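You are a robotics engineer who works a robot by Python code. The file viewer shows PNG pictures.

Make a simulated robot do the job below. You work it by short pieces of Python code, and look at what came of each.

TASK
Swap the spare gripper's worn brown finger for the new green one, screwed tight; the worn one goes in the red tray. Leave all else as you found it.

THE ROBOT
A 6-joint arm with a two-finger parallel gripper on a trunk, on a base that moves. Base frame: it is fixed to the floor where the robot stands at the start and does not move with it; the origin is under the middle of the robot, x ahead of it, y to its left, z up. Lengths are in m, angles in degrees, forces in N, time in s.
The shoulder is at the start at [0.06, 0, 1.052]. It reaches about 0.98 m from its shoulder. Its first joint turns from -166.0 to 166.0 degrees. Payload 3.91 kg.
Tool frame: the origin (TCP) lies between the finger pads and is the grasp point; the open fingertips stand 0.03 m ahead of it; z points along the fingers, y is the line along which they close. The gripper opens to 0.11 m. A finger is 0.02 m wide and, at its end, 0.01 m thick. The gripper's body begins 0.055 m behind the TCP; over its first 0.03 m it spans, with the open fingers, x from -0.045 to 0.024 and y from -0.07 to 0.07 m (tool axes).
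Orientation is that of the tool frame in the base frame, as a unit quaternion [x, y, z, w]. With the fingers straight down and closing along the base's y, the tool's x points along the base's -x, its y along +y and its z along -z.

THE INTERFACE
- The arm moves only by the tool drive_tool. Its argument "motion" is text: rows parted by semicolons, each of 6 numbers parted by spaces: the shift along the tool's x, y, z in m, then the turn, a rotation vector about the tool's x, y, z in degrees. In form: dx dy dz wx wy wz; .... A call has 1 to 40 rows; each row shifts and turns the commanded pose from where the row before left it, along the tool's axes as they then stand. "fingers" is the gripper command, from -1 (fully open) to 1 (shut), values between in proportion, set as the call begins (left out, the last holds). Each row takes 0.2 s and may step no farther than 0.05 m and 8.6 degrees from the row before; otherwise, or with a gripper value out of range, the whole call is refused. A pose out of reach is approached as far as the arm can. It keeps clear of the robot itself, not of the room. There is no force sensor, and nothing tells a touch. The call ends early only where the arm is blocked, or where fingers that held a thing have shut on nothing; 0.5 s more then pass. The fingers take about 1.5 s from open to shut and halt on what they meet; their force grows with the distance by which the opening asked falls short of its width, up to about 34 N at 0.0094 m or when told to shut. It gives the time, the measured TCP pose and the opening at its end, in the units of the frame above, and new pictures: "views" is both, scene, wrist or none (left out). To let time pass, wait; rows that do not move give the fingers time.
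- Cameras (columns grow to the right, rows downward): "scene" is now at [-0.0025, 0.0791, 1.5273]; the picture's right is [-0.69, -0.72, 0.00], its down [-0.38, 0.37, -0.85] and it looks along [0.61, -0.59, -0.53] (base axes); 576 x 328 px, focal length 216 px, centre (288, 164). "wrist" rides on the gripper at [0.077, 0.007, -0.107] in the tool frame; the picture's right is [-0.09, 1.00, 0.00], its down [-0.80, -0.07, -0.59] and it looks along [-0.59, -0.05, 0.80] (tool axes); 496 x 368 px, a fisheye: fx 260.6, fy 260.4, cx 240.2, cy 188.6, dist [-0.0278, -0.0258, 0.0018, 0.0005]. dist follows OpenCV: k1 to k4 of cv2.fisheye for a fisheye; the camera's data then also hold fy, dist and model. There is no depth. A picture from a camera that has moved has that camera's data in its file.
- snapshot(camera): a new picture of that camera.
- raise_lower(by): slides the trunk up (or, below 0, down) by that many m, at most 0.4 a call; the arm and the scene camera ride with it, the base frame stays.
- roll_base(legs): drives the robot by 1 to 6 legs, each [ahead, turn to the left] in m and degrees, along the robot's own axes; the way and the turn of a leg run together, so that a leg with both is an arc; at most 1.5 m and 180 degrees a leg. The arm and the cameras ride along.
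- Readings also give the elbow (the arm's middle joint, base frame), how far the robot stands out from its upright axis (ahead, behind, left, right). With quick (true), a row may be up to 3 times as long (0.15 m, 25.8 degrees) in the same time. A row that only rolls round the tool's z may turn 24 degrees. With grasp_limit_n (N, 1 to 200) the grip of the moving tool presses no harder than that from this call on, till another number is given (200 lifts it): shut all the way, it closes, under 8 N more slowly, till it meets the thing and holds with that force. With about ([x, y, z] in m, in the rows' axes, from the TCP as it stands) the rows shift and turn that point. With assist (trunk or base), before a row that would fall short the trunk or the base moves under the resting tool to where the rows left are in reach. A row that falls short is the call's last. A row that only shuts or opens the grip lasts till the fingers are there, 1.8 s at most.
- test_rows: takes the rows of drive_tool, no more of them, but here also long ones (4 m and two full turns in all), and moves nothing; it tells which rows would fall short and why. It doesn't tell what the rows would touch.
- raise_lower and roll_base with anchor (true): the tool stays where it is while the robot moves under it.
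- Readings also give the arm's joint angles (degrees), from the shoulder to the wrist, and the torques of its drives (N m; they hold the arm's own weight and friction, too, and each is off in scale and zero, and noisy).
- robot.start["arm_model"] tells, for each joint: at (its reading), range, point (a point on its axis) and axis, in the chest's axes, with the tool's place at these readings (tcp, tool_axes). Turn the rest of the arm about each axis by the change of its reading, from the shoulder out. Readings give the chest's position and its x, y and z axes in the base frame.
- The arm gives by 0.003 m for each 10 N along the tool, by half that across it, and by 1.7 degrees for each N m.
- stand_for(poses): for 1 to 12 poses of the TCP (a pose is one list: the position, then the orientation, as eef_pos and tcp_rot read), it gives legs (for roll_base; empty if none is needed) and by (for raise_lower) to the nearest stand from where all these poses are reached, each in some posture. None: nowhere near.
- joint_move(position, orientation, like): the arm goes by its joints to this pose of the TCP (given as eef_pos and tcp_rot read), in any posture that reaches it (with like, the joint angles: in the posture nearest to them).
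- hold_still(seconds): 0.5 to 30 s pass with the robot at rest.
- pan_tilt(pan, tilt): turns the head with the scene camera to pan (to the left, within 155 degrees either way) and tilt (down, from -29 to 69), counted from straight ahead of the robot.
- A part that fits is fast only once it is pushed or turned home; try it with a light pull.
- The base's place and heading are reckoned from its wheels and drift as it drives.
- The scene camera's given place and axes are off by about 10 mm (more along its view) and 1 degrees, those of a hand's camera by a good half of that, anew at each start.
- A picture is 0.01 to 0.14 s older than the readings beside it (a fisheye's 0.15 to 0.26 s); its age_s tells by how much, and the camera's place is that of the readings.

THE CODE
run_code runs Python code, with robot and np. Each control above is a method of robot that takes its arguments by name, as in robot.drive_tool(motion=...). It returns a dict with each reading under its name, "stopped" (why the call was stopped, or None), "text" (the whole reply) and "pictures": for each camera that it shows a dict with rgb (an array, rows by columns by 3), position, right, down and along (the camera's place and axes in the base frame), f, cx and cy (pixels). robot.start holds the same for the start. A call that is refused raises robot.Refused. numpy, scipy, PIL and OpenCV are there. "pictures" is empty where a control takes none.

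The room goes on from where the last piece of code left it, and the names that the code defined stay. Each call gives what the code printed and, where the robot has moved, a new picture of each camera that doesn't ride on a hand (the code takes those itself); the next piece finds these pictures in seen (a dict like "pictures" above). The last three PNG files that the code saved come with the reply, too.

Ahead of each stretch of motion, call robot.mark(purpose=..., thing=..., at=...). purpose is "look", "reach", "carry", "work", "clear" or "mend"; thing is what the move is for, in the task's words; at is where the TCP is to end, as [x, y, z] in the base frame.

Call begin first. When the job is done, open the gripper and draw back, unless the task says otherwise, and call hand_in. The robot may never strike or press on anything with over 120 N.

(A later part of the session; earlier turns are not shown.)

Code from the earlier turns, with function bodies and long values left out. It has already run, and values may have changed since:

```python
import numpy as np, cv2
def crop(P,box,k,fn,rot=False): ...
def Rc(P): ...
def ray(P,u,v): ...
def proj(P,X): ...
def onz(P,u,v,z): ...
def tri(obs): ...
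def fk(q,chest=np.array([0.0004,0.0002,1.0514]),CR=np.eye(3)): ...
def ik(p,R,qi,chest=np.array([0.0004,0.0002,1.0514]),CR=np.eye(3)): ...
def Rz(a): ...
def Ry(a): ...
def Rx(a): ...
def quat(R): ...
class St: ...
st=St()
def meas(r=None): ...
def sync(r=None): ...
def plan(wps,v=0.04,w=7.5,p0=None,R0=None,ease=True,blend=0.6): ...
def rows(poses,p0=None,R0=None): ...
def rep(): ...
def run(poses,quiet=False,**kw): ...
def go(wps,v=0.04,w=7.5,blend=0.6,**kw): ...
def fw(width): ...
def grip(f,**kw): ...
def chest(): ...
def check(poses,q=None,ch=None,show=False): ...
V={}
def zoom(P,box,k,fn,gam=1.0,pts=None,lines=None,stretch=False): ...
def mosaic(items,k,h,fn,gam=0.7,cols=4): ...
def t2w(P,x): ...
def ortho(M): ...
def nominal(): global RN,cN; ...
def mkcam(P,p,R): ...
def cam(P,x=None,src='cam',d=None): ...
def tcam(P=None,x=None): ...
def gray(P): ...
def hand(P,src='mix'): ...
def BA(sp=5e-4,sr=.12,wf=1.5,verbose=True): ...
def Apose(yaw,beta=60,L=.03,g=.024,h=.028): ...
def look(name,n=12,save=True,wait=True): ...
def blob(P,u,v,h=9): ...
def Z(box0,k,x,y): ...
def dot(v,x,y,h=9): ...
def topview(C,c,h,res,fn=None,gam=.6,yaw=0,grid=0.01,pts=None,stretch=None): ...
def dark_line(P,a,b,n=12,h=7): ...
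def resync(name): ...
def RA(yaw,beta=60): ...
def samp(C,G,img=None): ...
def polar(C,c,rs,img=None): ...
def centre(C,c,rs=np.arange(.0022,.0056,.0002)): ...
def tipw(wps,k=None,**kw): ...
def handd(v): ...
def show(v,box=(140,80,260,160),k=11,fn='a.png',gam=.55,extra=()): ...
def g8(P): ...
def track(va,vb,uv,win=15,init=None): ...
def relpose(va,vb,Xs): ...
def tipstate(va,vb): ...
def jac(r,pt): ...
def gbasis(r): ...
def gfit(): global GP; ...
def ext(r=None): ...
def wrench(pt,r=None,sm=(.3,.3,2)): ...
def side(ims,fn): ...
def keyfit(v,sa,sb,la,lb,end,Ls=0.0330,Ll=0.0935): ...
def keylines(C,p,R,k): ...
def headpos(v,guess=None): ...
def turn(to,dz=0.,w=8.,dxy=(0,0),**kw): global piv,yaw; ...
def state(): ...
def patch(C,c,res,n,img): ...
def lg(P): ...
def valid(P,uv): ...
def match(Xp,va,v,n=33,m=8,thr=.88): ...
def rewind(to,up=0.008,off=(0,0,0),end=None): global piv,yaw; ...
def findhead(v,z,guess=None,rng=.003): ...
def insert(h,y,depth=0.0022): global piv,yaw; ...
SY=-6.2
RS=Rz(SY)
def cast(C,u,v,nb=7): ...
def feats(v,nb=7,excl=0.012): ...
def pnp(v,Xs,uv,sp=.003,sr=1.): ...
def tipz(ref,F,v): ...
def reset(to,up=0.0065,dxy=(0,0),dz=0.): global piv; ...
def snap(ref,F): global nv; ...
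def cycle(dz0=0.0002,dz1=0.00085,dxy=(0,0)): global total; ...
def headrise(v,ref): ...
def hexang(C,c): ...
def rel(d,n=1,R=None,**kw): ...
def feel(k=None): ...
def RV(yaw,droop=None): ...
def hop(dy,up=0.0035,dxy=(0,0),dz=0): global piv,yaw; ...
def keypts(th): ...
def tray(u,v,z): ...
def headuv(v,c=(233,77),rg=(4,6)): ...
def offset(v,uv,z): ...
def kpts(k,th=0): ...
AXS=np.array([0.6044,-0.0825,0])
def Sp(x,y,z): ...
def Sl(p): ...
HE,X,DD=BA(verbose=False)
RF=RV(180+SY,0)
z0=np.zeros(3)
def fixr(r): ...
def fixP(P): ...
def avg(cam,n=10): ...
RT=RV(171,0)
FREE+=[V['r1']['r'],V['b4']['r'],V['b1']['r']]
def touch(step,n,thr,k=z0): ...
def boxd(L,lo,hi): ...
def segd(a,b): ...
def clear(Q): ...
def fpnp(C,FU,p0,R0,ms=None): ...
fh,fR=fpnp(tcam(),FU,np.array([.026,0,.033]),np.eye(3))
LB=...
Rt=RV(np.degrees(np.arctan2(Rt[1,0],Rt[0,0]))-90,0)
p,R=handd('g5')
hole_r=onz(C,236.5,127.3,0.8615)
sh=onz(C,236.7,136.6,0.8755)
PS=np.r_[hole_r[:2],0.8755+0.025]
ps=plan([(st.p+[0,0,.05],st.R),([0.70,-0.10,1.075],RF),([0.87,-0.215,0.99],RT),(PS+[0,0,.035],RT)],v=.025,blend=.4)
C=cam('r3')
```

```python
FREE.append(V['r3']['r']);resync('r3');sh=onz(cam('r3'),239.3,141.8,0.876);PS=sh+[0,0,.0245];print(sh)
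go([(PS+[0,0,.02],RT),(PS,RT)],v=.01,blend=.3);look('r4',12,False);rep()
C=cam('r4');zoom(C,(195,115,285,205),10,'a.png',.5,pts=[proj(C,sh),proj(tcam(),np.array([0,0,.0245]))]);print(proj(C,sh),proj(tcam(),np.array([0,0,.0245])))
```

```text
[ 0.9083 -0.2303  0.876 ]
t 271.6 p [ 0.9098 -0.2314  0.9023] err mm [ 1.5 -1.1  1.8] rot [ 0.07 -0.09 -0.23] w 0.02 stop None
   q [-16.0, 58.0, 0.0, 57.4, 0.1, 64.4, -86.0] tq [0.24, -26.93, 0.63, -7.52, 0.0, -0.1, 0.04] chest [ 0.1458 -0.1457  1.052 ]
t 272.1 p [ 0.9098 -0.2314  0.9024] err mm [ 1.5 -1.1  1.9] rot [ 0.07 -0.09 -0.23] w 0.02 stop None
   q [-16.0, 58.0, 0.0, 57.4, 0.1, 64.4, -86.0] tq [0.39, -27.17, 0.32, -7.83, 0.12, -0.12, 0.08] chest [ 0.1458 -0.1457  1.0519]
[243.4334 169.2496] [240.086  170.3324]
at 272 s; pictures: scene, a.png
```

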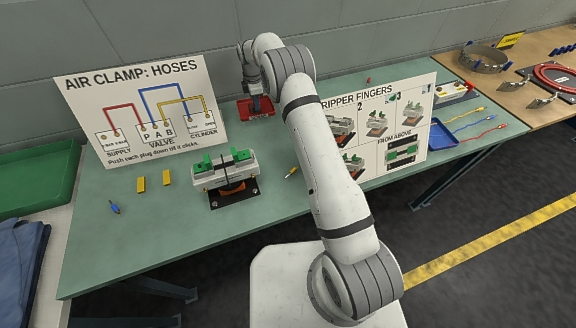

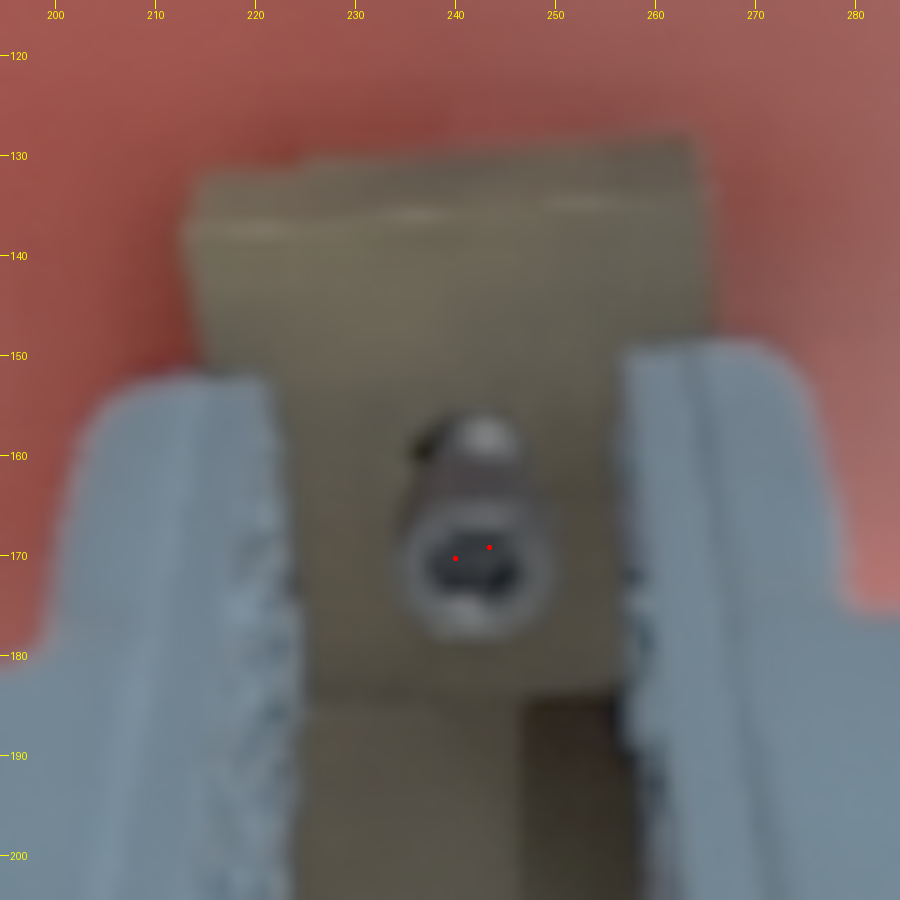

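```python
rel(st.R@np.array([-.0009,.0011,.001]),1);grip(1,quiet=True);feel(z0)
robot.mark(purpose='carry',thing='the screw to the new green finger',at=list(Sp(0,0,1.022)))
go([(st.p+[0,0,.035],None)],v=.007);look('r5',16,False);feel(z0)
zoom(V['r5'],(195,100,285,205),10,'a.png',.5,pts=proj(tcam(),np.array([[0,0,.0245],[0,0,.0305],[0,0,.0465]])));
```

```text
t 273.2 read [ 305.1 -148.6  -91.7] W [-0.58 -0.42  0.29  0.12 -0.07  0.07] g 0.0084 None
t 275.0 p [ 0.9103 -0.2284  0.9353] err mm [3.  0.9 0.8] rot [ 0.07 -0.09 -0.23] w 0.0083 stop None
   q [-16.2, 55.8, 0.0, 56.3, 0.1, 67.8, -85.8] tq [-0.18, -26.17, 0.1, -8.72, 0.0, -0.02, 0.04] chest [ 0.1459 -0.1457  1.052 ]
t 275.5 read [ 305.2 -145.6  -57.5] W [ 0.06 -0.36  0.08  0.06  0.02  0.04] g 0.0083 None
at 276 s; pictures: scene, a.png
```

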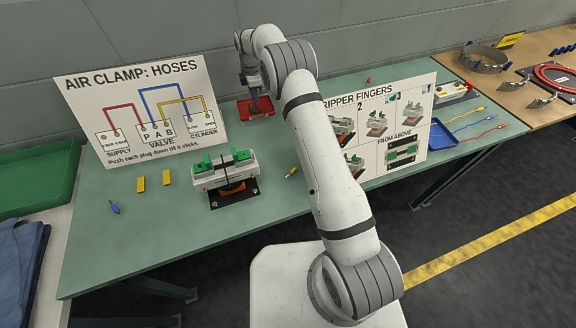

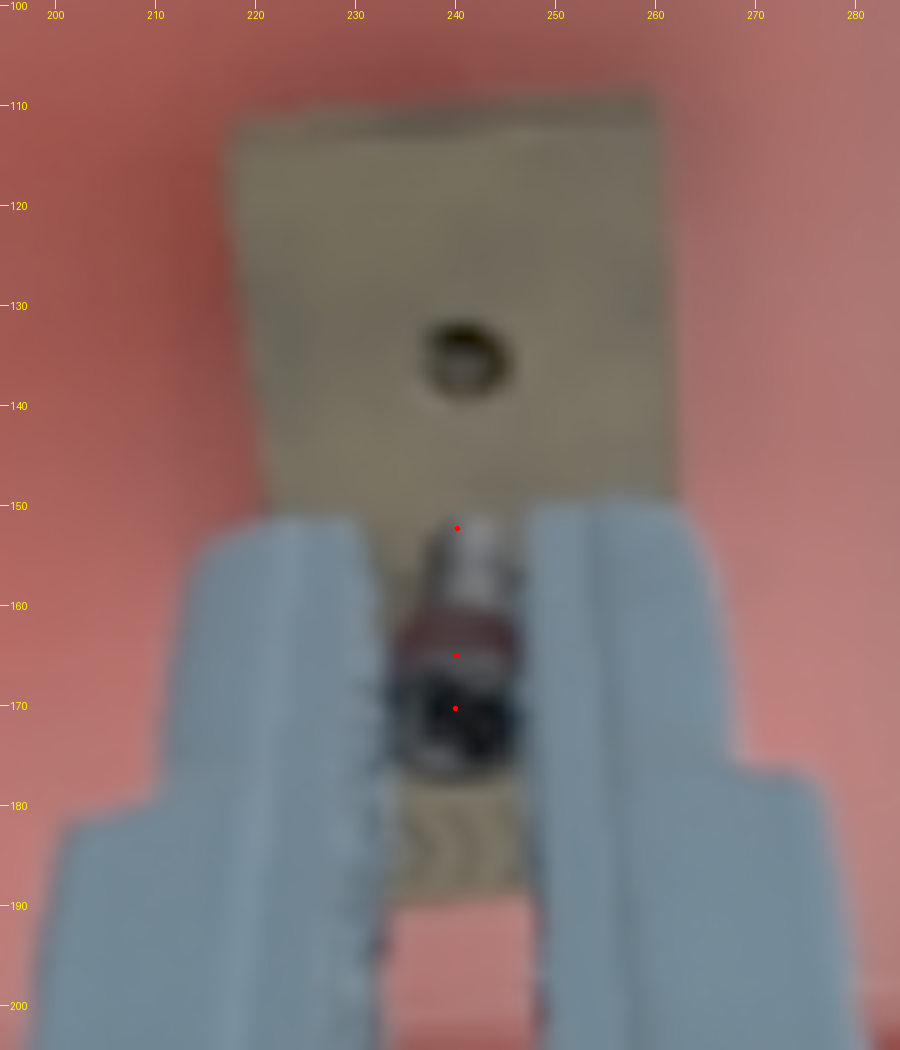

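```python
FREE.append(V['r5']['r']);gfit();resync('r5')
PH=Sp(0.0007,0.0,1.040)-[0.0015,0,0]
ps=plan([(st.p+[-.02,.005,.05],st.R),([0.68,-0.11,1.085],RF),(PH+[0,-.002,.035],RF)],v=.025,blend=.4);ps+=plan([(PH,RF)],v=.012,p0=ps[-1][0],R0=RF);clear(check(ps))
run(ps);look('h1',24,False);rep();feel(z0)
C=cam('h1');zoom(C,(195,105,285,195),12,'a.png',.6,pts=[proj(C,Sp(.0007,.0003,.9867))])
```

```text
[54.2905 19.4133  1.1179  0.0197  0.27   -0.7767 -1.1796  0.0653 -0.0946
  0.0308] [0.2487 0.2504 0.1879 0.0482 0.0485 0.0356]
ik err 0.0000 margin [131.  63.  99.  27. 164.  46.  86.] last [-33.   8.   0. 120.  -0.  52. -72.] maxstep 5.5
clear fingers/body/cam/wrist/forearm/upper [0.095 0.073 0.089 0.093 0.105 0.087] [ 7  5 20  0  0  0]
t 280.1 p [ 0.6017 -0.0842  1.0394] err mm [-1.9 -1.6 -0.6] rot [ 0.    0.   -0.02] w 0.0083 stop None
   q [-33.0, 8.0, 0.0, 120.0, 0.0, 52.0, -71.9] tq [-0.04, -11.65, 0.32, -6.99, 0.0, -0.11, 0.03] chest [ 0.1456 -0.1456  1.052 ]
t 280.6 p [ 0.6017 -0.0843  1.0395] err mm [-1.9 -1.7 -0.5] rot [ 0.    0.   -0.02] w 0.0083 stop None
   q [-33.0, 8.0, 0.0, 120.0, 0.0, 52.0, -71.9] tq [0.18, -11.91, 0.69, -7.6, 0.0, -0.05, 0.03] chest [ 0.1456 -0.1457  1.0519]
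t 280.6 read [-3.2 -1.5 46.9] W [-0.25 -0.1  -0.49  0.07 -0.07 -0.  ] g 0.0083 None
at 281 s; pictures: scene, a.png
```

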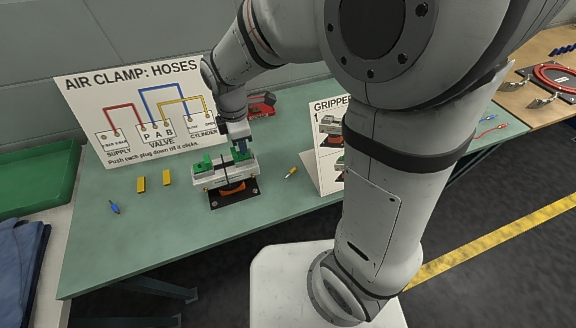

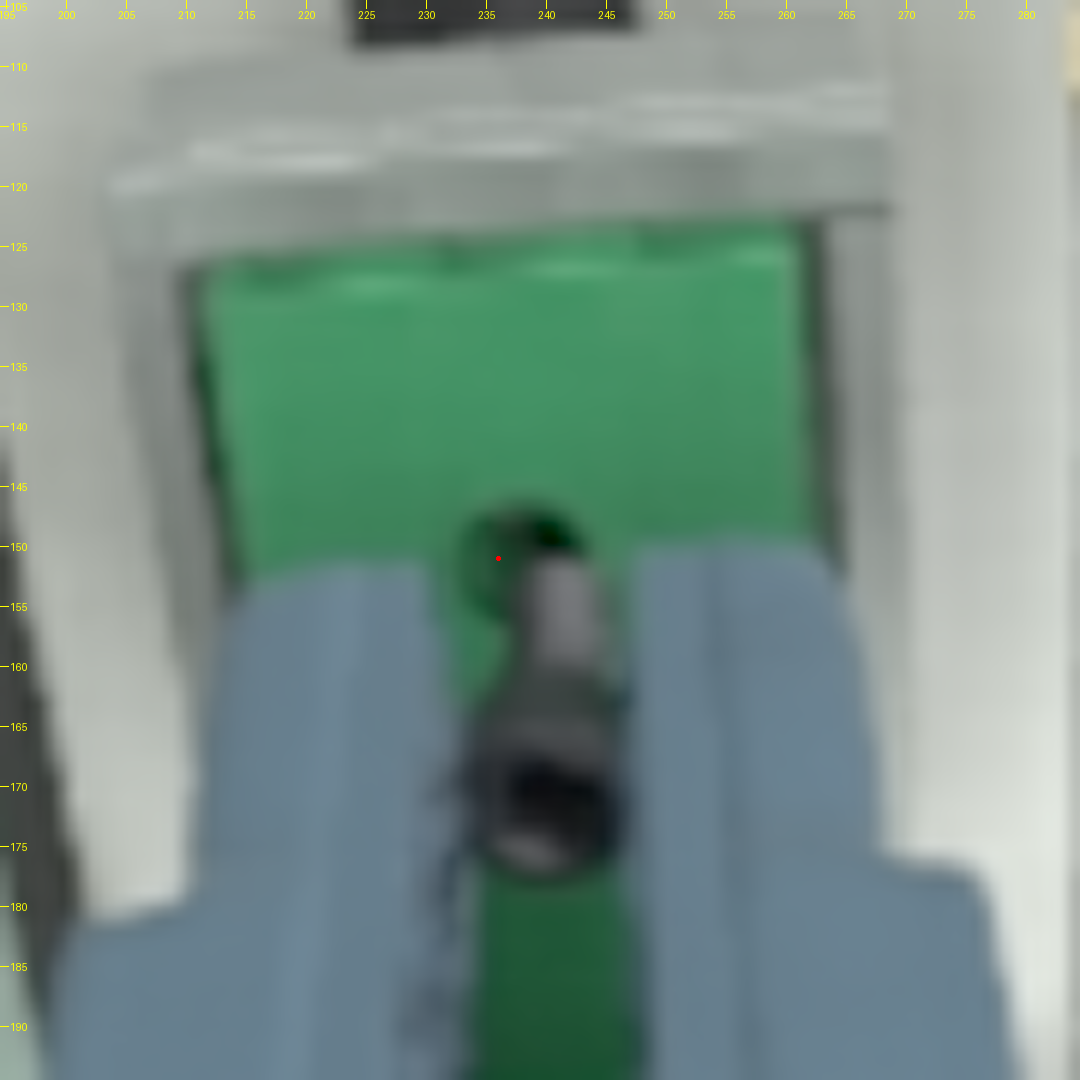

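```python
FREE.append(V['h1']['r']);resync('h1');ks=tray(241.3,153.8,0.0465);kh=tray(240,171.2,0.0245);hh=onz(cam('h1'),238,151.2,0.9862);print(ks,kh,Sl(hh),(hh-st.p-st.R@ks)*1e3)
Rs=RF@Rx(1.2)
print('axis',Rs@(ks-kh))
robot.mark(purpose='work',thing='the screw into the new green finger\'s hole',at=list(hh-[0,0,.011]-Rs@ks))
run(tipw([(hh+[0,0,.003],Rs),(hh+[0,0,-.0015],Rs)],k=ks,v=.002,blend=.1),quiet=True);w=feel(ks)
for i in range(8):
    if w[2]>3: break
    rel(np.r_[np.where(np.abs(w[:2])>1,w[:2],0)*.00015,-.002 if i<4 else -.001],2 if i<4 else 1);w=feel(ks)
look('h2',14,False);feel(ks);print('cmd tip',Sl(st.p+st.R@ks));zoom(V['h2'],(195,115,285,205),10,'a.png',.6);
```

```text
[-0.0011  0.0006  0.0465] [-0.0006 -0.0001  0.0245] [-0.0006  0.0008  0.9862] [ 2.5127  1.1891 -6.6854]
axis [-0.0002  0.0005 -0.022 ]
t 282.1 read [ 0.2  0.9 -8. ] W [-0.31  0.5   0.95 -0.09  0.07  0.01] g 0.0083 None
t 282.8 read [-1.3  2.  -9.6] W [ 0.11 -0.54 -0.19  0.17  0.06  0.06] g 0.0083 None
t 283.4 read [ -1.1   1.7 -12.7] W [ 0.19 -0.98  0.05  0.23  0.08  0.03] g 0.0083 None
t 284.3 read [ -1.8   2.2 -14.2] W [-0.39 -1.02  0.29  0.26  0.12  0.09] g 0.0083 None
t 284.7 read [ -1.4   1.6 -15.1] W [-0.6  -0.76  0.63  0.29  0.15  0.02] g 0.0083 None
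t 285.1 read [ -1.4   1.7 -15.1] W [-3.85 -1.68  6.88  0.18  0.07  0.  ] g 0.0083 None
t 285.6 read [ -1.5   1.6 -15.1] W [-3.71 -1.27  5.68 -0.04 -0.08 -0.01] g 0.0083 None
cmd tip [-0.0006  0.0006  0.9757]
at 286 s; pictures: scene, a.png
```

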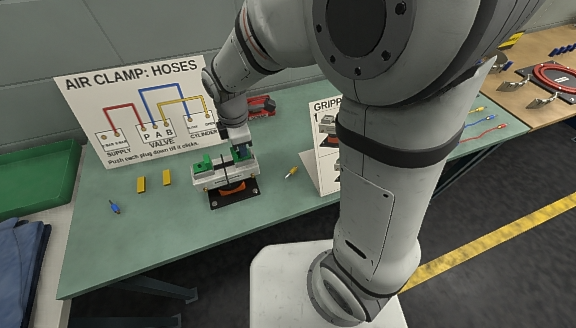

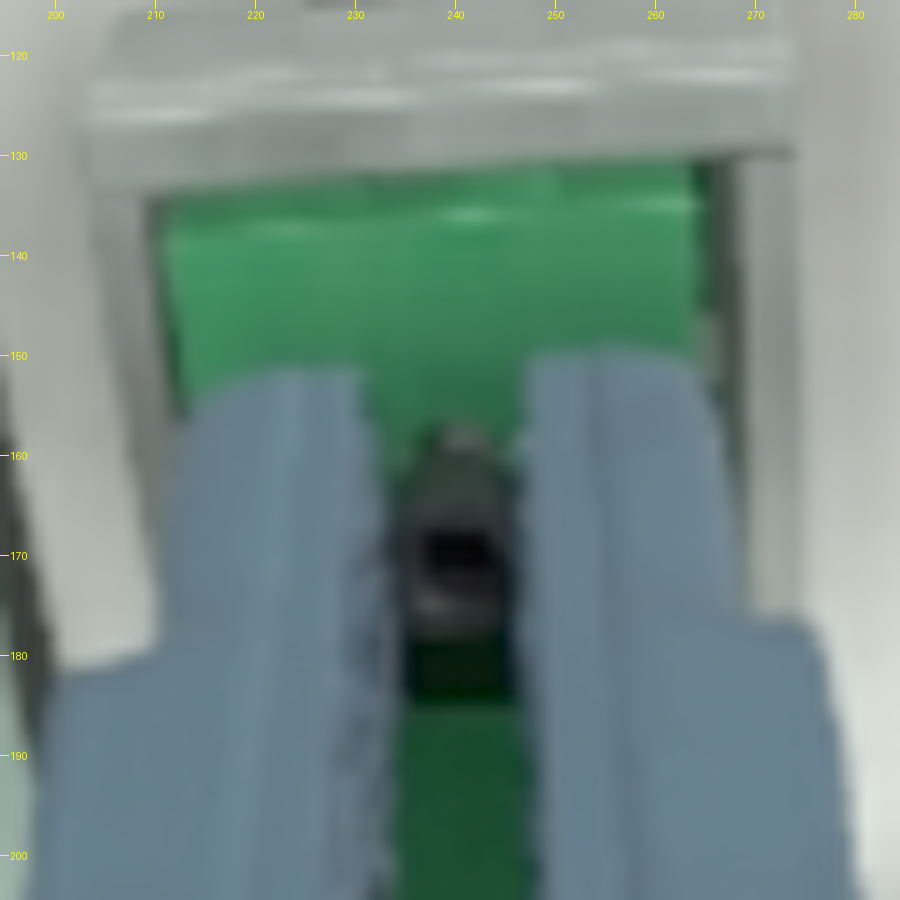

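```python
rel([-.0013,-.0003,0],2);w=feel(ks)
for i in range(5):
    if w[2]>3 and np.hypot(*w[:2])<2: break
    rel(np.r_[np.where(np.abs(w[:2])>1,w[:2],0)*.00015,-.0012 if w[2]<3 else 0],1);w=feel(ks)
look('h3',14,False);feel(ks);print('cmd tip',Sl(st.p+st.R@ks));side([zoom(V[v],(195,115,285,205),8,None,.6) for v in('h2','h3')],'a.png')
```

```text
t 286.1 read [ -1.3   1.6 -15.1] W [-0.52 -0.48  6.25 -0.03  0.18 -0.02] g 0.0083 None
t 286.6 read [ -1.4   1.5 -15.1] W [-0.59 -0.21  5.08 -0.03  0.14 -0.  ] g 0.0083 None
cmd tip [-0.0019  0.0002  0.9757]
at 287 s; pictures: scene, a.png
```

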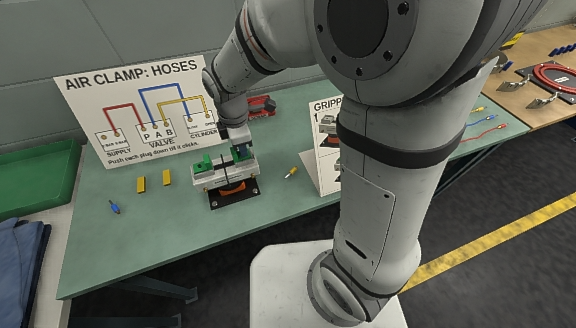

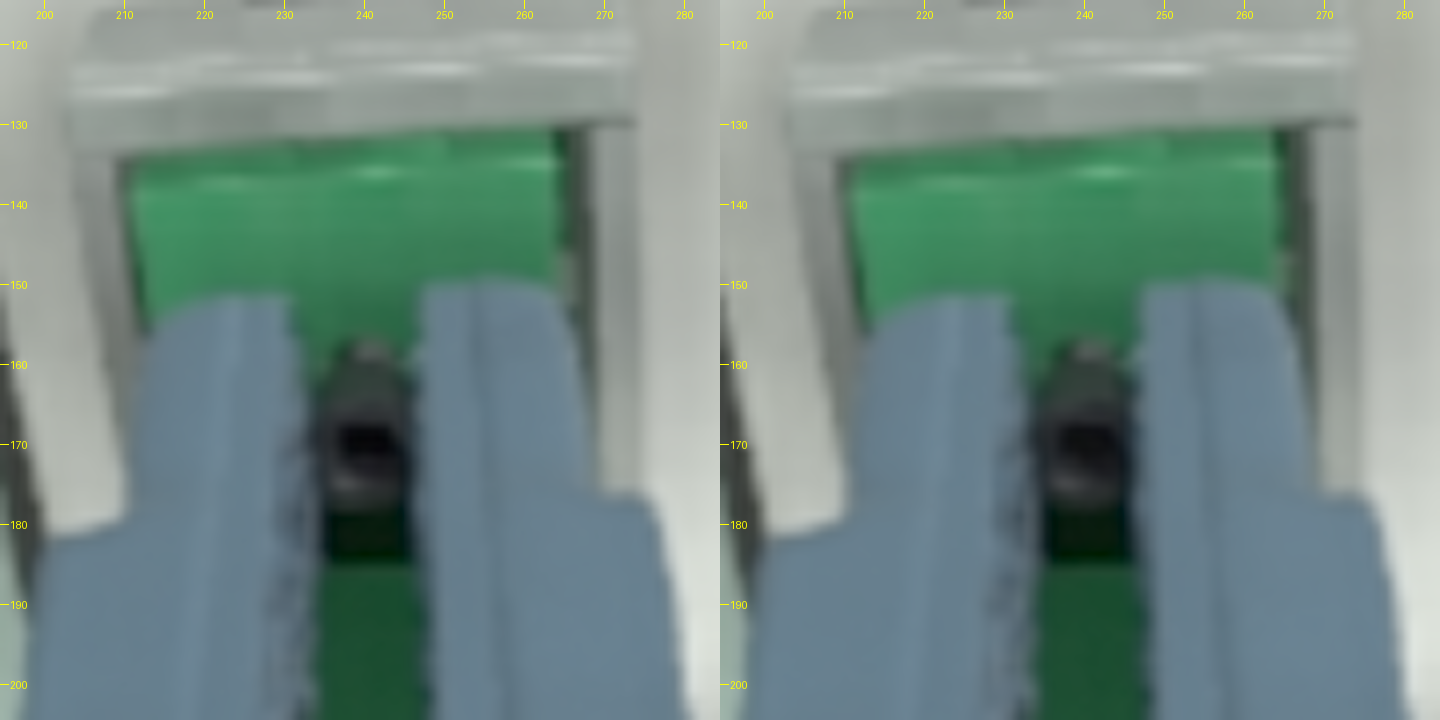

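```python
for a,b in(('g3','h1'),('h1','h3')):
    relpose(a,b,LB[:12]+LB[13:14]);p,R=handd(b);print('tip',Sl(p+R@ks),'head',Sl(p+R@kh))
side([topview(cam(v,d=DD[v]),Sp(0,0,z),.03,.00012,None,yaw=SY,grid=.005,gam=.8) for v,z in(('g5',.9815),('h1',.9815),('h3',.9815))],'b.png')
```

```text
h1 true-read [ 1.53 -0.07 -0.16 -0.14 -0.01 -0.07] n 13 med res 0.51
tip [-0.0014 -0.0007  0.9927] head [-0.0007 -0.0012  1.0147]
h3 true-read [ 1.62 -0.89  0.08 -0.15  0.07 -0.14] n 13 med res 0.18
tip [0.0004 0.0004 0.9775] head [ 0.0007 -0.      0.9995]
at 287 s; pictures: b.png
```

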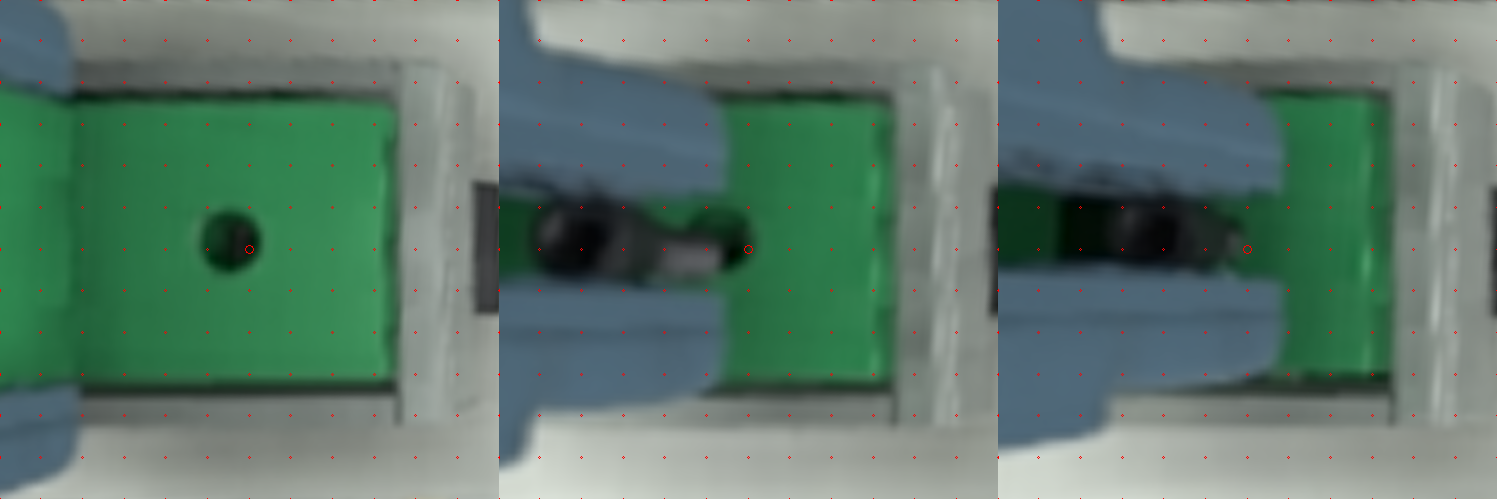

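```python
r_=tri([(cam('p1',d=DD['p1']),159.2,249.5),(cam('v32'),237.3,117.6),(cam('b2'),236.3,133.0),(cam('b1'),236.0,133.0)]);print(Sl(r_[0]),r_[1])
r_=tri([(cam('p1',d=DD['p1']),163.6,238.6),(cam('v32'),235.3,110.4),(cam('b2'),236.0,126.5),(cam('b1'),235.7,126.5)]);print(Sl(r_[0]),r_[1])
```

```text
[-0.0006 -0.0001  0.9976] [array([0.8, 0.2]), array([ 1.8, -1.1]), array([0.3, 0.9]), array([0.3, 0.8])]
[0.0001 0.0009 0.9872] [array([ 0.2, -0.4]), array([ 2.1, -1. ]), array([-0.1,  1.5]), array([-0.1,  1.4])]
at 287 s; pictures: none, as the robot has not moved
```

```python
km=(ks+kh)/2
def spin(a,dz=0.,dxy=(0,0),w=8):
    c=st.p+st.R@km;R0=st.R.copy();n=max(1,int(np.ceil(abs(a)/w)));ps=[]
    for i in range(n): f=(i+1)/n;R=Rz(a*f)@R0;ps.append((c+f*np.r_[dxy,dz]-R@km,R))
    run(ps,quiet=True);print('yaw %.0f'%(np.degrees(np.arctan2(st.R[1,1],st.R[0,1]))),end=' ');return feel(ks)
robot.mark(purpose='work',thing='start the screw in its thread by hand',at=list(st.p))
w=spin(-18);w=spin(-18)
look('h4',14,False);feel(ks);zoom(V['h4'],(185,105,295,215),8,'a.png',.6);
```

```text
yaw 156 t 287.6 read [ -1.5   1.8 -15.2] W [-1.    0.07  4.76  0.05  0.14  0.01] g 0.0083 None
yaw 138 t 288.5 read [ -2.6   1.2 -15.7] W [-1.32  0.21  4.73 -0.01 -0.02  0.05] g 0.0083 None
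t 289.0 read [ -2.4   1.1 -15.7] W [-1.15  0.39  5.33  0.04 -0.03  0.04] g 0.0083 None
at 289 s; pictures: scene, a.png
```

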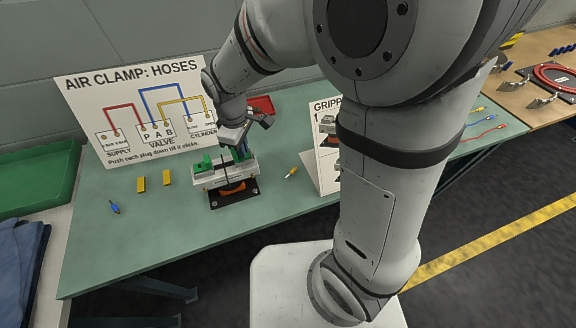

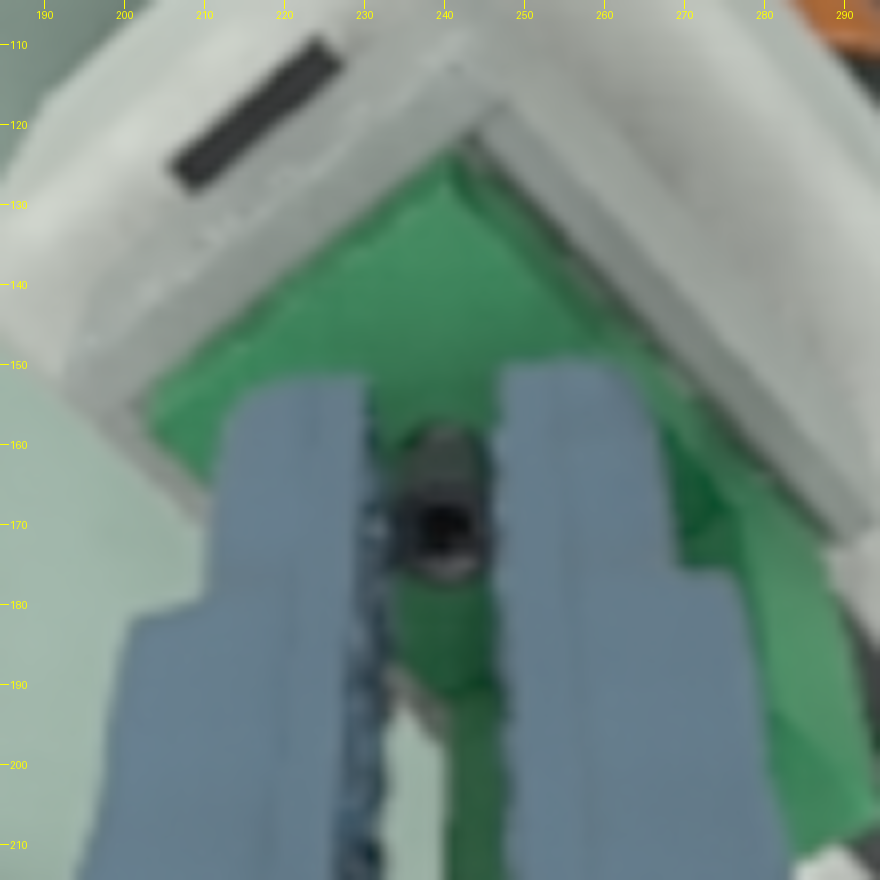

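```python
for i in range(6):
    w=spin(-32,dz=-.0001-(0.0006 if w[2]<3 else 0),dxy=np.where(np.abs(w[:2])>.9,w[:2],0)*.00018)
    if np.hypot(*w[:2])>5 or abs(w[5])>.25: break
look('h5',14,False);feel(ks);rep();zoom(V['h5'],(185,105,295,215),8,'a.png',.6);
```

```text
yaw 106 t 290.2 read [ -2.2   0.8 -17.2] W [-0.58  0.44  2.19  0.2   0.23  0.  ] g 0.0083 None
yaw 74 t 291.4 read [ -2.4   2.5 -15.5] W [-2.09  3.33  4.62 -0.04  0.09  0.1 ] g 0.0083 None
yaw 42 t 292.8 read [ -1.9   2.1 -16. ] W [-0.03  1.78  3.1   0.22  0.04  0.06] g 0.0083 None
yaw 10 t 293.9 read [ -0.7   2.5 -16.3] W [ 2.37  0.97  5.13  0.12  0.07 -0.01] g 0.0083 None
yaw -22 t 295.0 read [ -1.    1.5 -16.1] W [ 1.12 -1.32  5.   -0.02 -0.1   0.04] g 0.0083 None
yaw -54 t 296.1 read [ -1.2   2.4 -16.2] W [ 0.37  3.02  3.24 -0.1  -0.14  0.06] g 0.0083 None
t 296.6 read [ -1.3   2.4 -16.2] W [ 0.11  2.23  2.94 -0.03 -0.21 -0.03] g 0.0083 None
t 296.6 p [ 0.6046 -0.0801  1.0229] err mm [1.  1.3 1.9] rot [ 0.16 -0.1  -0.16] w 0.0083 stop None
   q [-32.7, 10.0, 0.0, 120.5, 1.6, 49.8, 154.9] tq [1.23, -10.64, 0.29, -6.18, -0.29, 0.24, 0.0] chest [ 0.1469 -0.1471  1.0518]
at 297 s; pictures: scene, a.png
```

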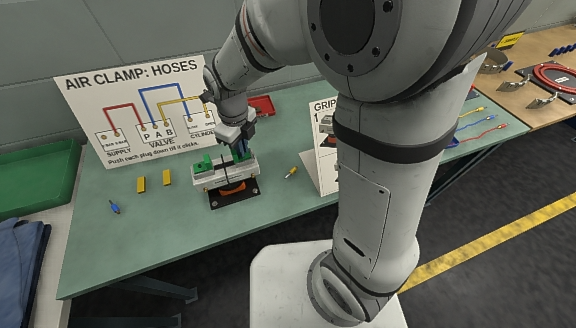

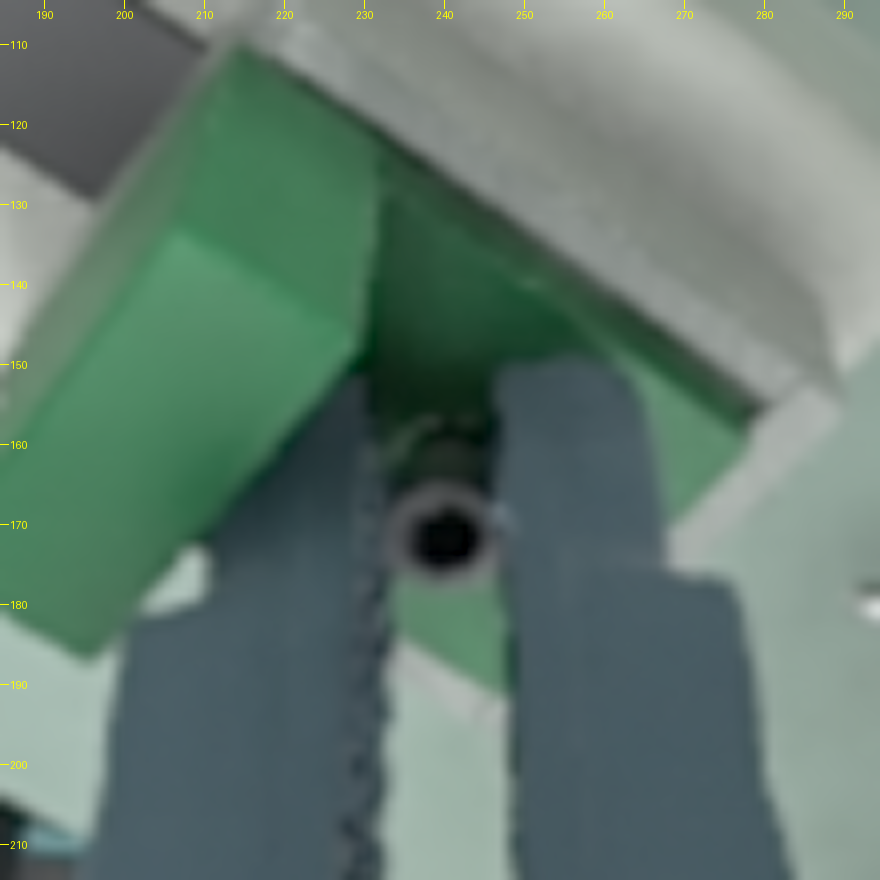

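```python
robot.mark(purpose='work',thing='light pull on the started screw',at=list(st.p+[0,0,.002]))
rel([0,.0004,.0028],2);w=feel(ks)
if w[2]>-2: rel([0,0,.001],1);w=feel(ks)
```

```text
t 297.0 read [ -1.2   2.4 -16.2] W [ 3.07  1.19 -2.9  -0.07 -0.03  0.05] g 0.0083 None
at 297 s; pictures: scene
```

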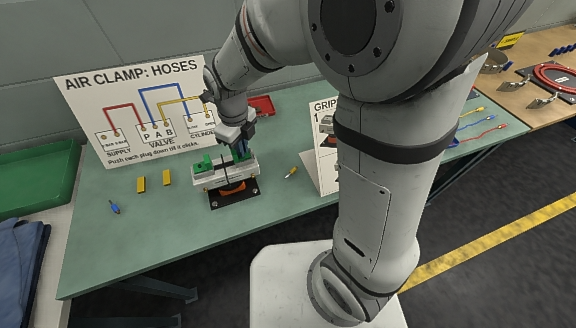

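```python
robot.mark(purpose='clear',thing='the screw',at=list(st.p+[0,0,.035]))
rel([0,0,-.0013],1);grip(fw(0.012),quiet=True);feel(ks);sync()
RK=RV(90+SY,0);PKR=Sp(-0.0478,0.0625,0.990)-[0.0015,-0.0005,0]
robot.mark(purpose='reach',thing='hex key, near its bend',at=list(PKR))
ps=plan([(st.p+[0,0,.001],RV(-28,0)),(st.p+[0,-.002,.036],RV(5,0)),(Sp(-0.035,0.035,1.06),RV(55,0)),(PKR+[0,0,.05],RK),(PKR+[0,0,.016],RK)],v=.012,w=8.3,blend=.3);clear(check(ps))
run(ps[:4],quiet=True);run(ps[4:],fingers=fw(0.02));look('p4',14);rep()
C=cam('p4');p2,R2=hand(V['p3']);kk=[Sp(-.0578,.0625,.9331),Sp(-.0578,.0625,.9661),Sp(.0357,.0625,.9661)]
zoom(C,(195,95,285,255),7,'a.png',.6,lines=[proj(C,np.r_[np.linspace(kk[0],kk[1],4),np.linspace(kk[1],kk[2],10)])]);
```

```text
t 298.2 read [ -1.3   1.2 -17.8] W [-0.37 -0.57  0.73  0.09 -0.15 -0.01] g 0.0125 None
ik err 0.0000 margin [120.  88.  99.  22. 163.  60.  20.] last [-44.   9.   0. 125.  -0.  46.  30.] maxstep 8.2
clear fingers/body/cam/wrist/forearm/upper [0.158 0.113 0.198 0.147 0.178 0.242] [0 0 0 0 0 0]
t 303.2 p [ 0.5624 -0.0131  1.0077] err mm [0.2 1.6 1.7] rot [-0.12 -0.11  0.12] w 0.0203 stop None
   q [-44.6, 8.6, 0.0, 125.1, -0.3, 46.3, 29.6] tq [0.39, -11.9, 0.19, -6.57, 0.1, -0.08, 0.05] chest [ 0.147  -0.1473  1.0518]
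t 303.7 p [ 0.5624 -0.0131  1.0081] err mm [0.2 1.6 2.1] rot [-0.12 -0.11  0.12] w 0.0203 stop None
   q [-44.6, 8.6, 0.0, 125.1, -0.3, 46.3, 29.7] tq [0.14, -12.14, 0.26, -7.18, 0.07, -0.06, 0.03] chest [ 0.1469 -0.1473  1.0517]
at 304 s; pictures: scene, w.png, a.png
```

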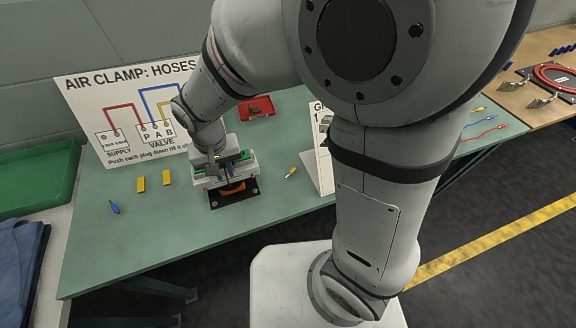

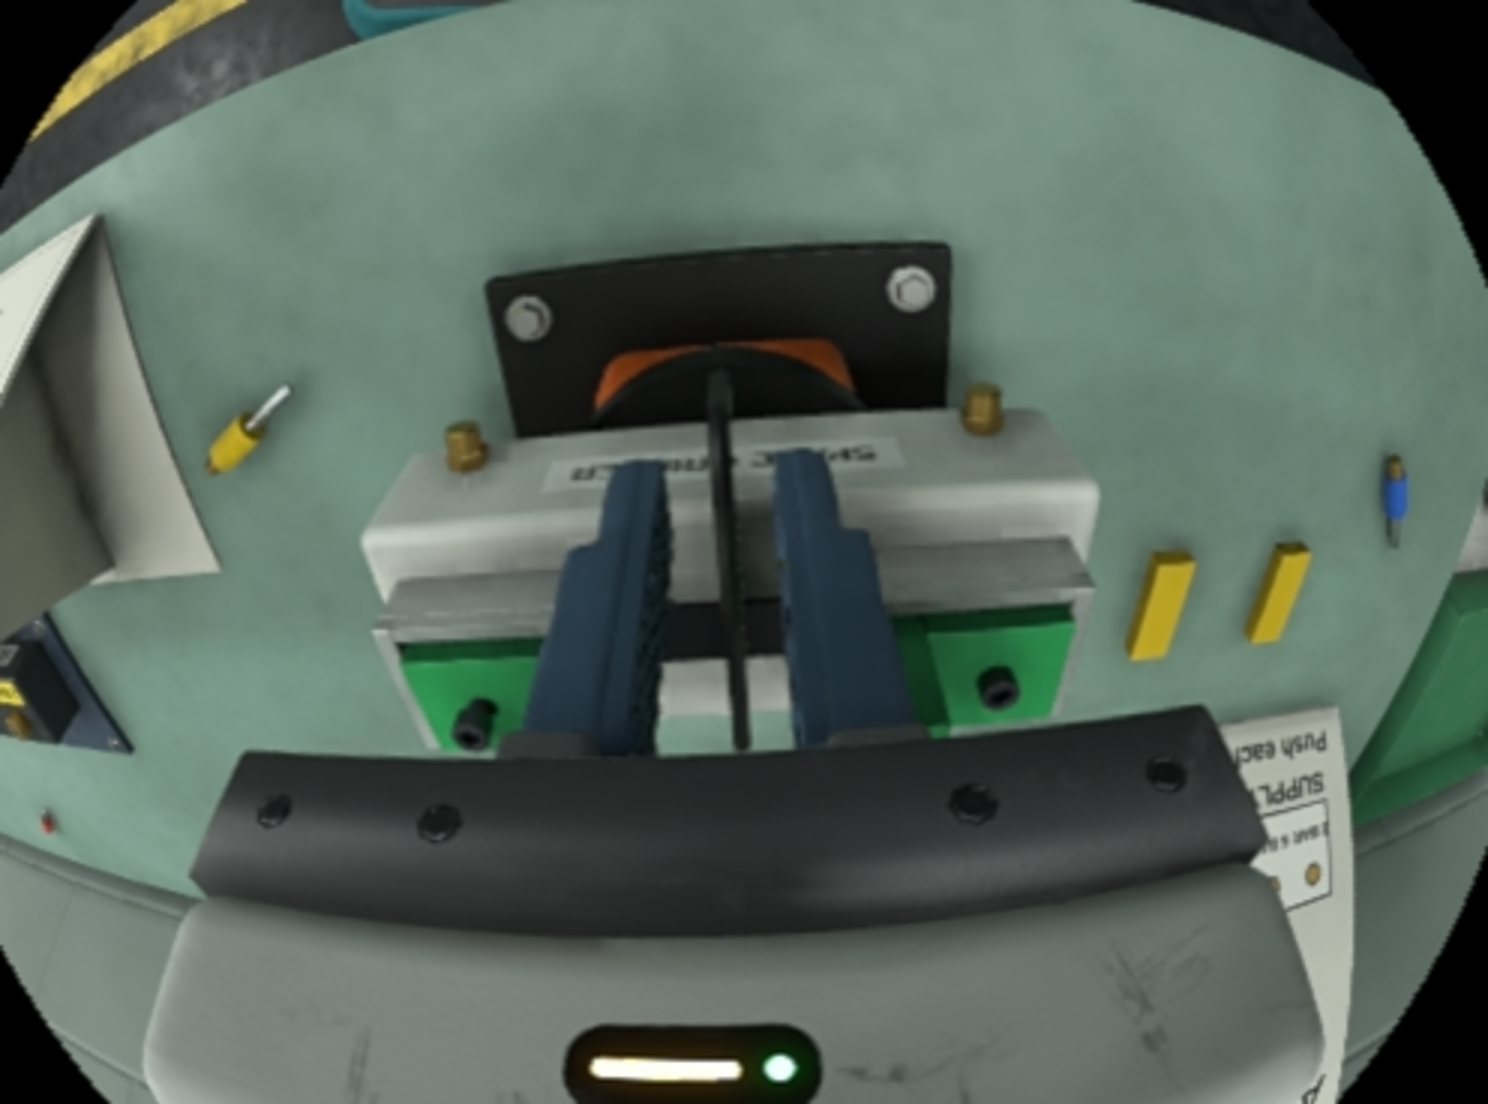

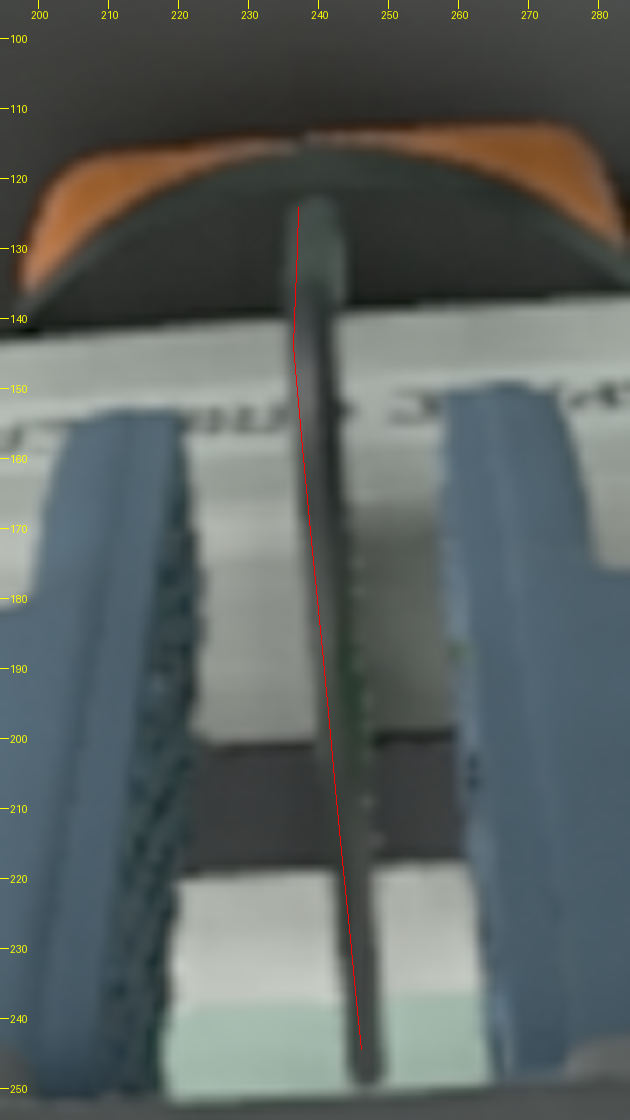

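```python
FREE.append(V['p4']['r'])
C=cam('p1',d=DD['p1']);LP=[X[n] for n in('boltR','boltL','post','postB','R_nl','R_fl','R_fr','L_nl','L_fl','g_no')]+[onz(C,*Z((0,0),3,x,y),z) for x,y,z in((1010,696,.990),(461,437,.922),(1003,400,.922),(220,412,.859),(1404,465,.858))]
ua=proj(C,np.array(LP));init=proj(cam('p4',d=np.array([-.001,0,0,0,0,0])),np.array(LP));pnp('p4',np.array(LP),track('p1','p4',ua,15,init))
C=cam('p4',d=DD['p4']);p,R=handd('p4');print(Sl(p))
l=dark_line(C,(239.5,150),(246.5,244),10,6);Lw=np.array([Sl(onz(C,u,v,.9661)) for u,v,_ in l]);print(Lw)
print('end',Sl(onz(C,246.8,249.3,.9661)),'tip',Sl(onz(C,239.4,126,.9331)),'slot',[Sl(onz(C,230,v,.9627))[0] for v in(200.3,219.3)])
```

```text
p4 true-read [-0.05 -1.07  0.51  0.01  0.    0.11] n 15 med res 0.43
[-0.0492  0.0633  1.0085]
[[-0.0531  0.063   0.9661]
 [-0.0454  0.0628  0.9661]
 [-0.0373  0.0628  0.9661]
 [-0.0288  0.0626  0.9661]
 [-0.0198  0.0628  0.9661]
 [-0.0102  0.0627  0.9661]
 [-0.      0.0635  0.9661]
 [ 0.011   0.0624  0.9661]
 [ 0.0229  0.0623  0.9661]
 [ 0.0359  0.0621  0.9661]]
end [0.0429 0.0618 0.9661] tip [-0.0559  0.0629  0.9331] slot [np.float64(-0.009971900345783043), np.float64(0.009280776185436582)]
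at 304 s; pictures: none, as the robot has not moved
```

```python
resync('p4');PKR=Sp(-0.0480,0.0629,0.9898);RK=RV(90+SY-.4,0)
go([(PKR+[0,0,.01],RK),(PKR,RK)],v=.006,blend=.2,quiet=True);feel(z0)
grip(1,quiet=True);look('p5',12,False);feel(z0)
pnp('p5',np.array(LP),track('p4','p5',proj(cam('p4',d=DD['p4']),np.array(LP)),15,proj(cam('p5'),np.array(LP))));p,R=handd('p5');print(Sl(p),R.T@(Sp(-.0557,.0629,.9331)-p))
zoom(V['p5'],(195,105,285,215),9,'a.png',.5,pts=[proj(cam('p5',d=DD['p5']),Sp(-.0557,.0629,.9331))]);
```

```text
t 305.0 read [-42.   68.9  -3.8] W [-0.19 -0.49  0.79  0.13  0.03  0.03] g 0.0203 None
t 306.3 read [-41.8  69.   -4.1] W [ 0.63  0.02  0.75 -0.04  0.1   0.01] g 0.0044 None
p5 true-read [ 0.5  -1.33  0.33  0.12  0.07  0.11] n 15 med res 0.24
[-0.0474  0.0625  0.9889] [0.0083 0.0004 0.0558]
at 306 s; pictures: scene, a.png
```

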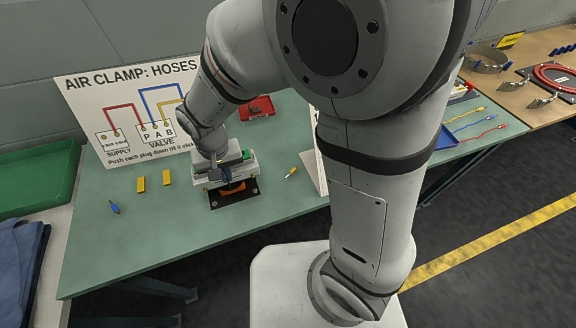

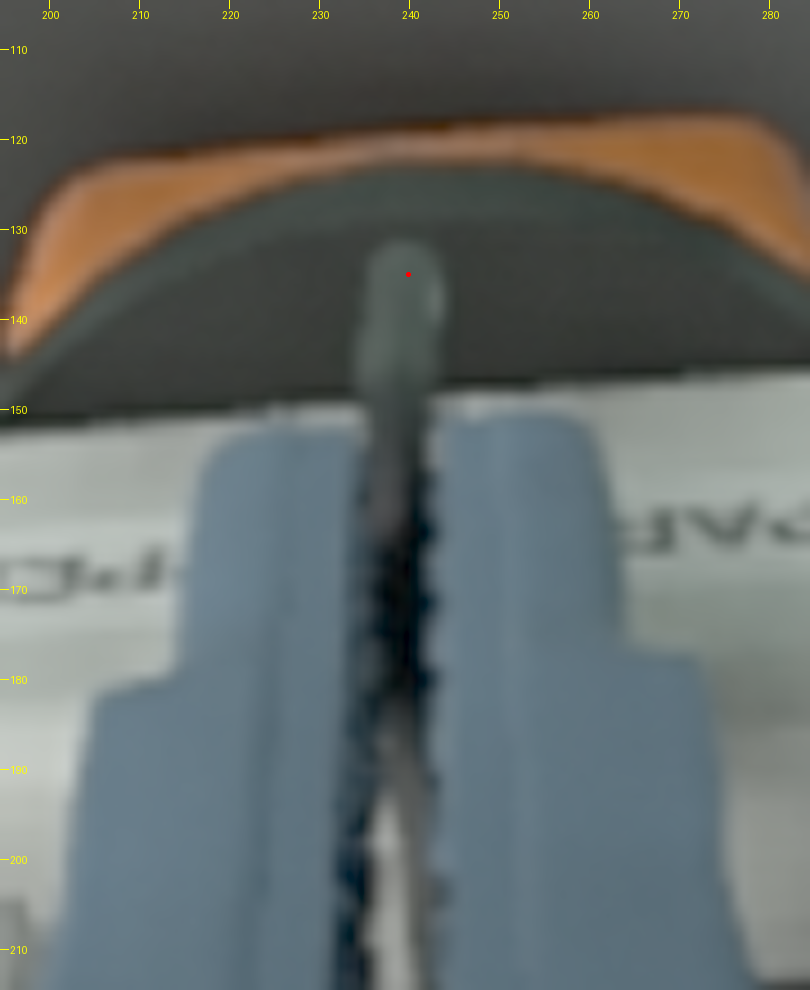

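```python
import inspect
TILT=0.0
resync('p5');print(st.p,Sl(st.p))
ktip=tray(239.4,135,0.0558);kp=ktip-[0,0,0.0015];print(ktip)
t0=st.p+st.R@ktip;print('tip',t0,Sl(t0))
yaw=240
tv=np.r_[AXS[:2],1.004]+0.04*np.array([np.cos(np.radians(150)),np.sin(np.radians(150)),0]);print(Sl(tv))
ps=tipw([(t0+[0,0,0.012],st.R)],k=ktip,v=.006)
ps+= [(p-R@ktip,R) for p,R in plan([(np.r_[t0[:2],1.002],RV(83.4)),(np.r_[(t0[:2]+tv[:2])/2,1.010],RV(162)),(tv,RV(240))],v=.02,w=8,p0=t0+[0,0,0.012],R0=st.R)]
Q=check(ps);clear(Q);print(len(ps))
for p,R in ps: print(np.round(Sl(p+R@ktip),4),np.round(Sl(p+R@np.array([-0.087,0,0.0228])),3))
```

```text
[ 0.564  -0.0152  0.9889] [-0.0474  0.0625  0.9889]
[0.0083 0.0001 0.0558]
tip [ 0.5557 -0.0143  0.9331] [-0.0557  0.0626  0.9331]
[-0.0366  0.0161  1.004 ]
ik err 0.0000 margin [120.  86.  99.  21. 164.  60.  39.] last [ -38.    2.    0.  123.   -0.   54. -133.] maxstep 8.3
clear fingers/body/cam/wrist/forearm/upper [0.154 0.144 0.128 0.181 0.221 0.243] [27 27 22 27 27  0]
28
[-0.0557  0.0626  0.9351] [0.04  0.062 0.968]
[-0.0557  0.0626  0.9391] [0.04  0.062 0.972]
[-0.0557  0.0626  0.9431] [0.04  0.062 0.976]
[-0.0557  0.0626  0.9451] [0.04  0.062 0.978]
[-0.0557  0.0626  0.9548] [0.04  0.062 0.988]
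[-0.0557  0.0626  0.9743] [0.04  0.062 1.007]
[-0.0556  0.0622  0.9907] [0.04  0.061 1.024]
[-0.0551  0.061   1.0003] [0.04  0.068 1.033]
[-0.0542  0.0589  1.0033] [0.039 0.079 1.036]
[-0.0533  0.0566  1.004 ] [0.036 0.089 1.037]
[-0.0523  0.0543  1.0048] [0.032 0.098 1.038]
[-0.0514  0.052   1.0056] [0.026 0.107 1.039]
[-0.0504  0.0497  1.0064] [0.019 0.115 1.039]
[-0.0495  0.0474  1.0072] [0.011 0.121 1.04 ]
[-0.0485  0.0451  1.008 ] [0.001 0.127 1.041]
[-0.0476  0.0428  1.0088] [-0.01   0.13   1.042]
[-0.0466  0.0405  1.0094] [-0.021  0.132  1.042]
[-0.0457  0.0382  1.0095] [-0.033  0.133  1.043]
[-0.0447  0.0359  1.0091] [-0.044  0.131  1.042]
[-0.0438  0.0335  1.0085] [-0.056  0.128  1.041]
[-0.0428  0.0312  1.0079] [-0.068  0.123  1.041]
[-0.0419  0.0289  1.0073] [-0.08   0.117  1.04 ]
[-0.0409  0.0266  1.0067] [-0.09   0.108  1.04 ]
[-0.0399  0.0243  1.0061] [-0.1    0.099  1.039]
[-0.039   0.0219  1.0055] [-0.108  0.087  1.038]
[-0.038   0.0196  1.0049] [-0.116  0.075  1.038]
[-0.0371  0.0173  1.0043] [-0.121  0.062  1.037]
[-0.0366  0.0161  1.004 ] [-0.124  0.055  1.037]
at 306 s; pictures: none, as the robot has not moved
```

```python
robot.mark(purpose='carry',thing='hex key to the green finger\'s screw',at=list(ps[-1][0]))
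run(ps)
look('q1',40)
h=findhead('q1',0.9985);print(h,Sl(h));a=hexang(cam('q1'),h)
print(proj(cam('q1'),h))
```

```text
t 312.4 p [ 0.5613 -0.0591  1.0597] err mm [-1.3 -0.8 -0.1] rot [ 0.09  0.33 -0.48] w 0.0044 stop None
   q [-38.0, 2.3, 0.0, 123.5, 0.2, 54.4, -132.8] tq [-0.21, -9.74, 0.47, -7.2, -0.09, -0.13, 0.12] chest [ 0.1469 -0.1473  1.0517]
[ 0.6033 -0.0805  0.9985] [-0.0013  0.0019  0.9985]
hex corner -25.5 amp 0.84
[231.2653  77.526 ]
at 313 s; pictures: scene, w.png
```

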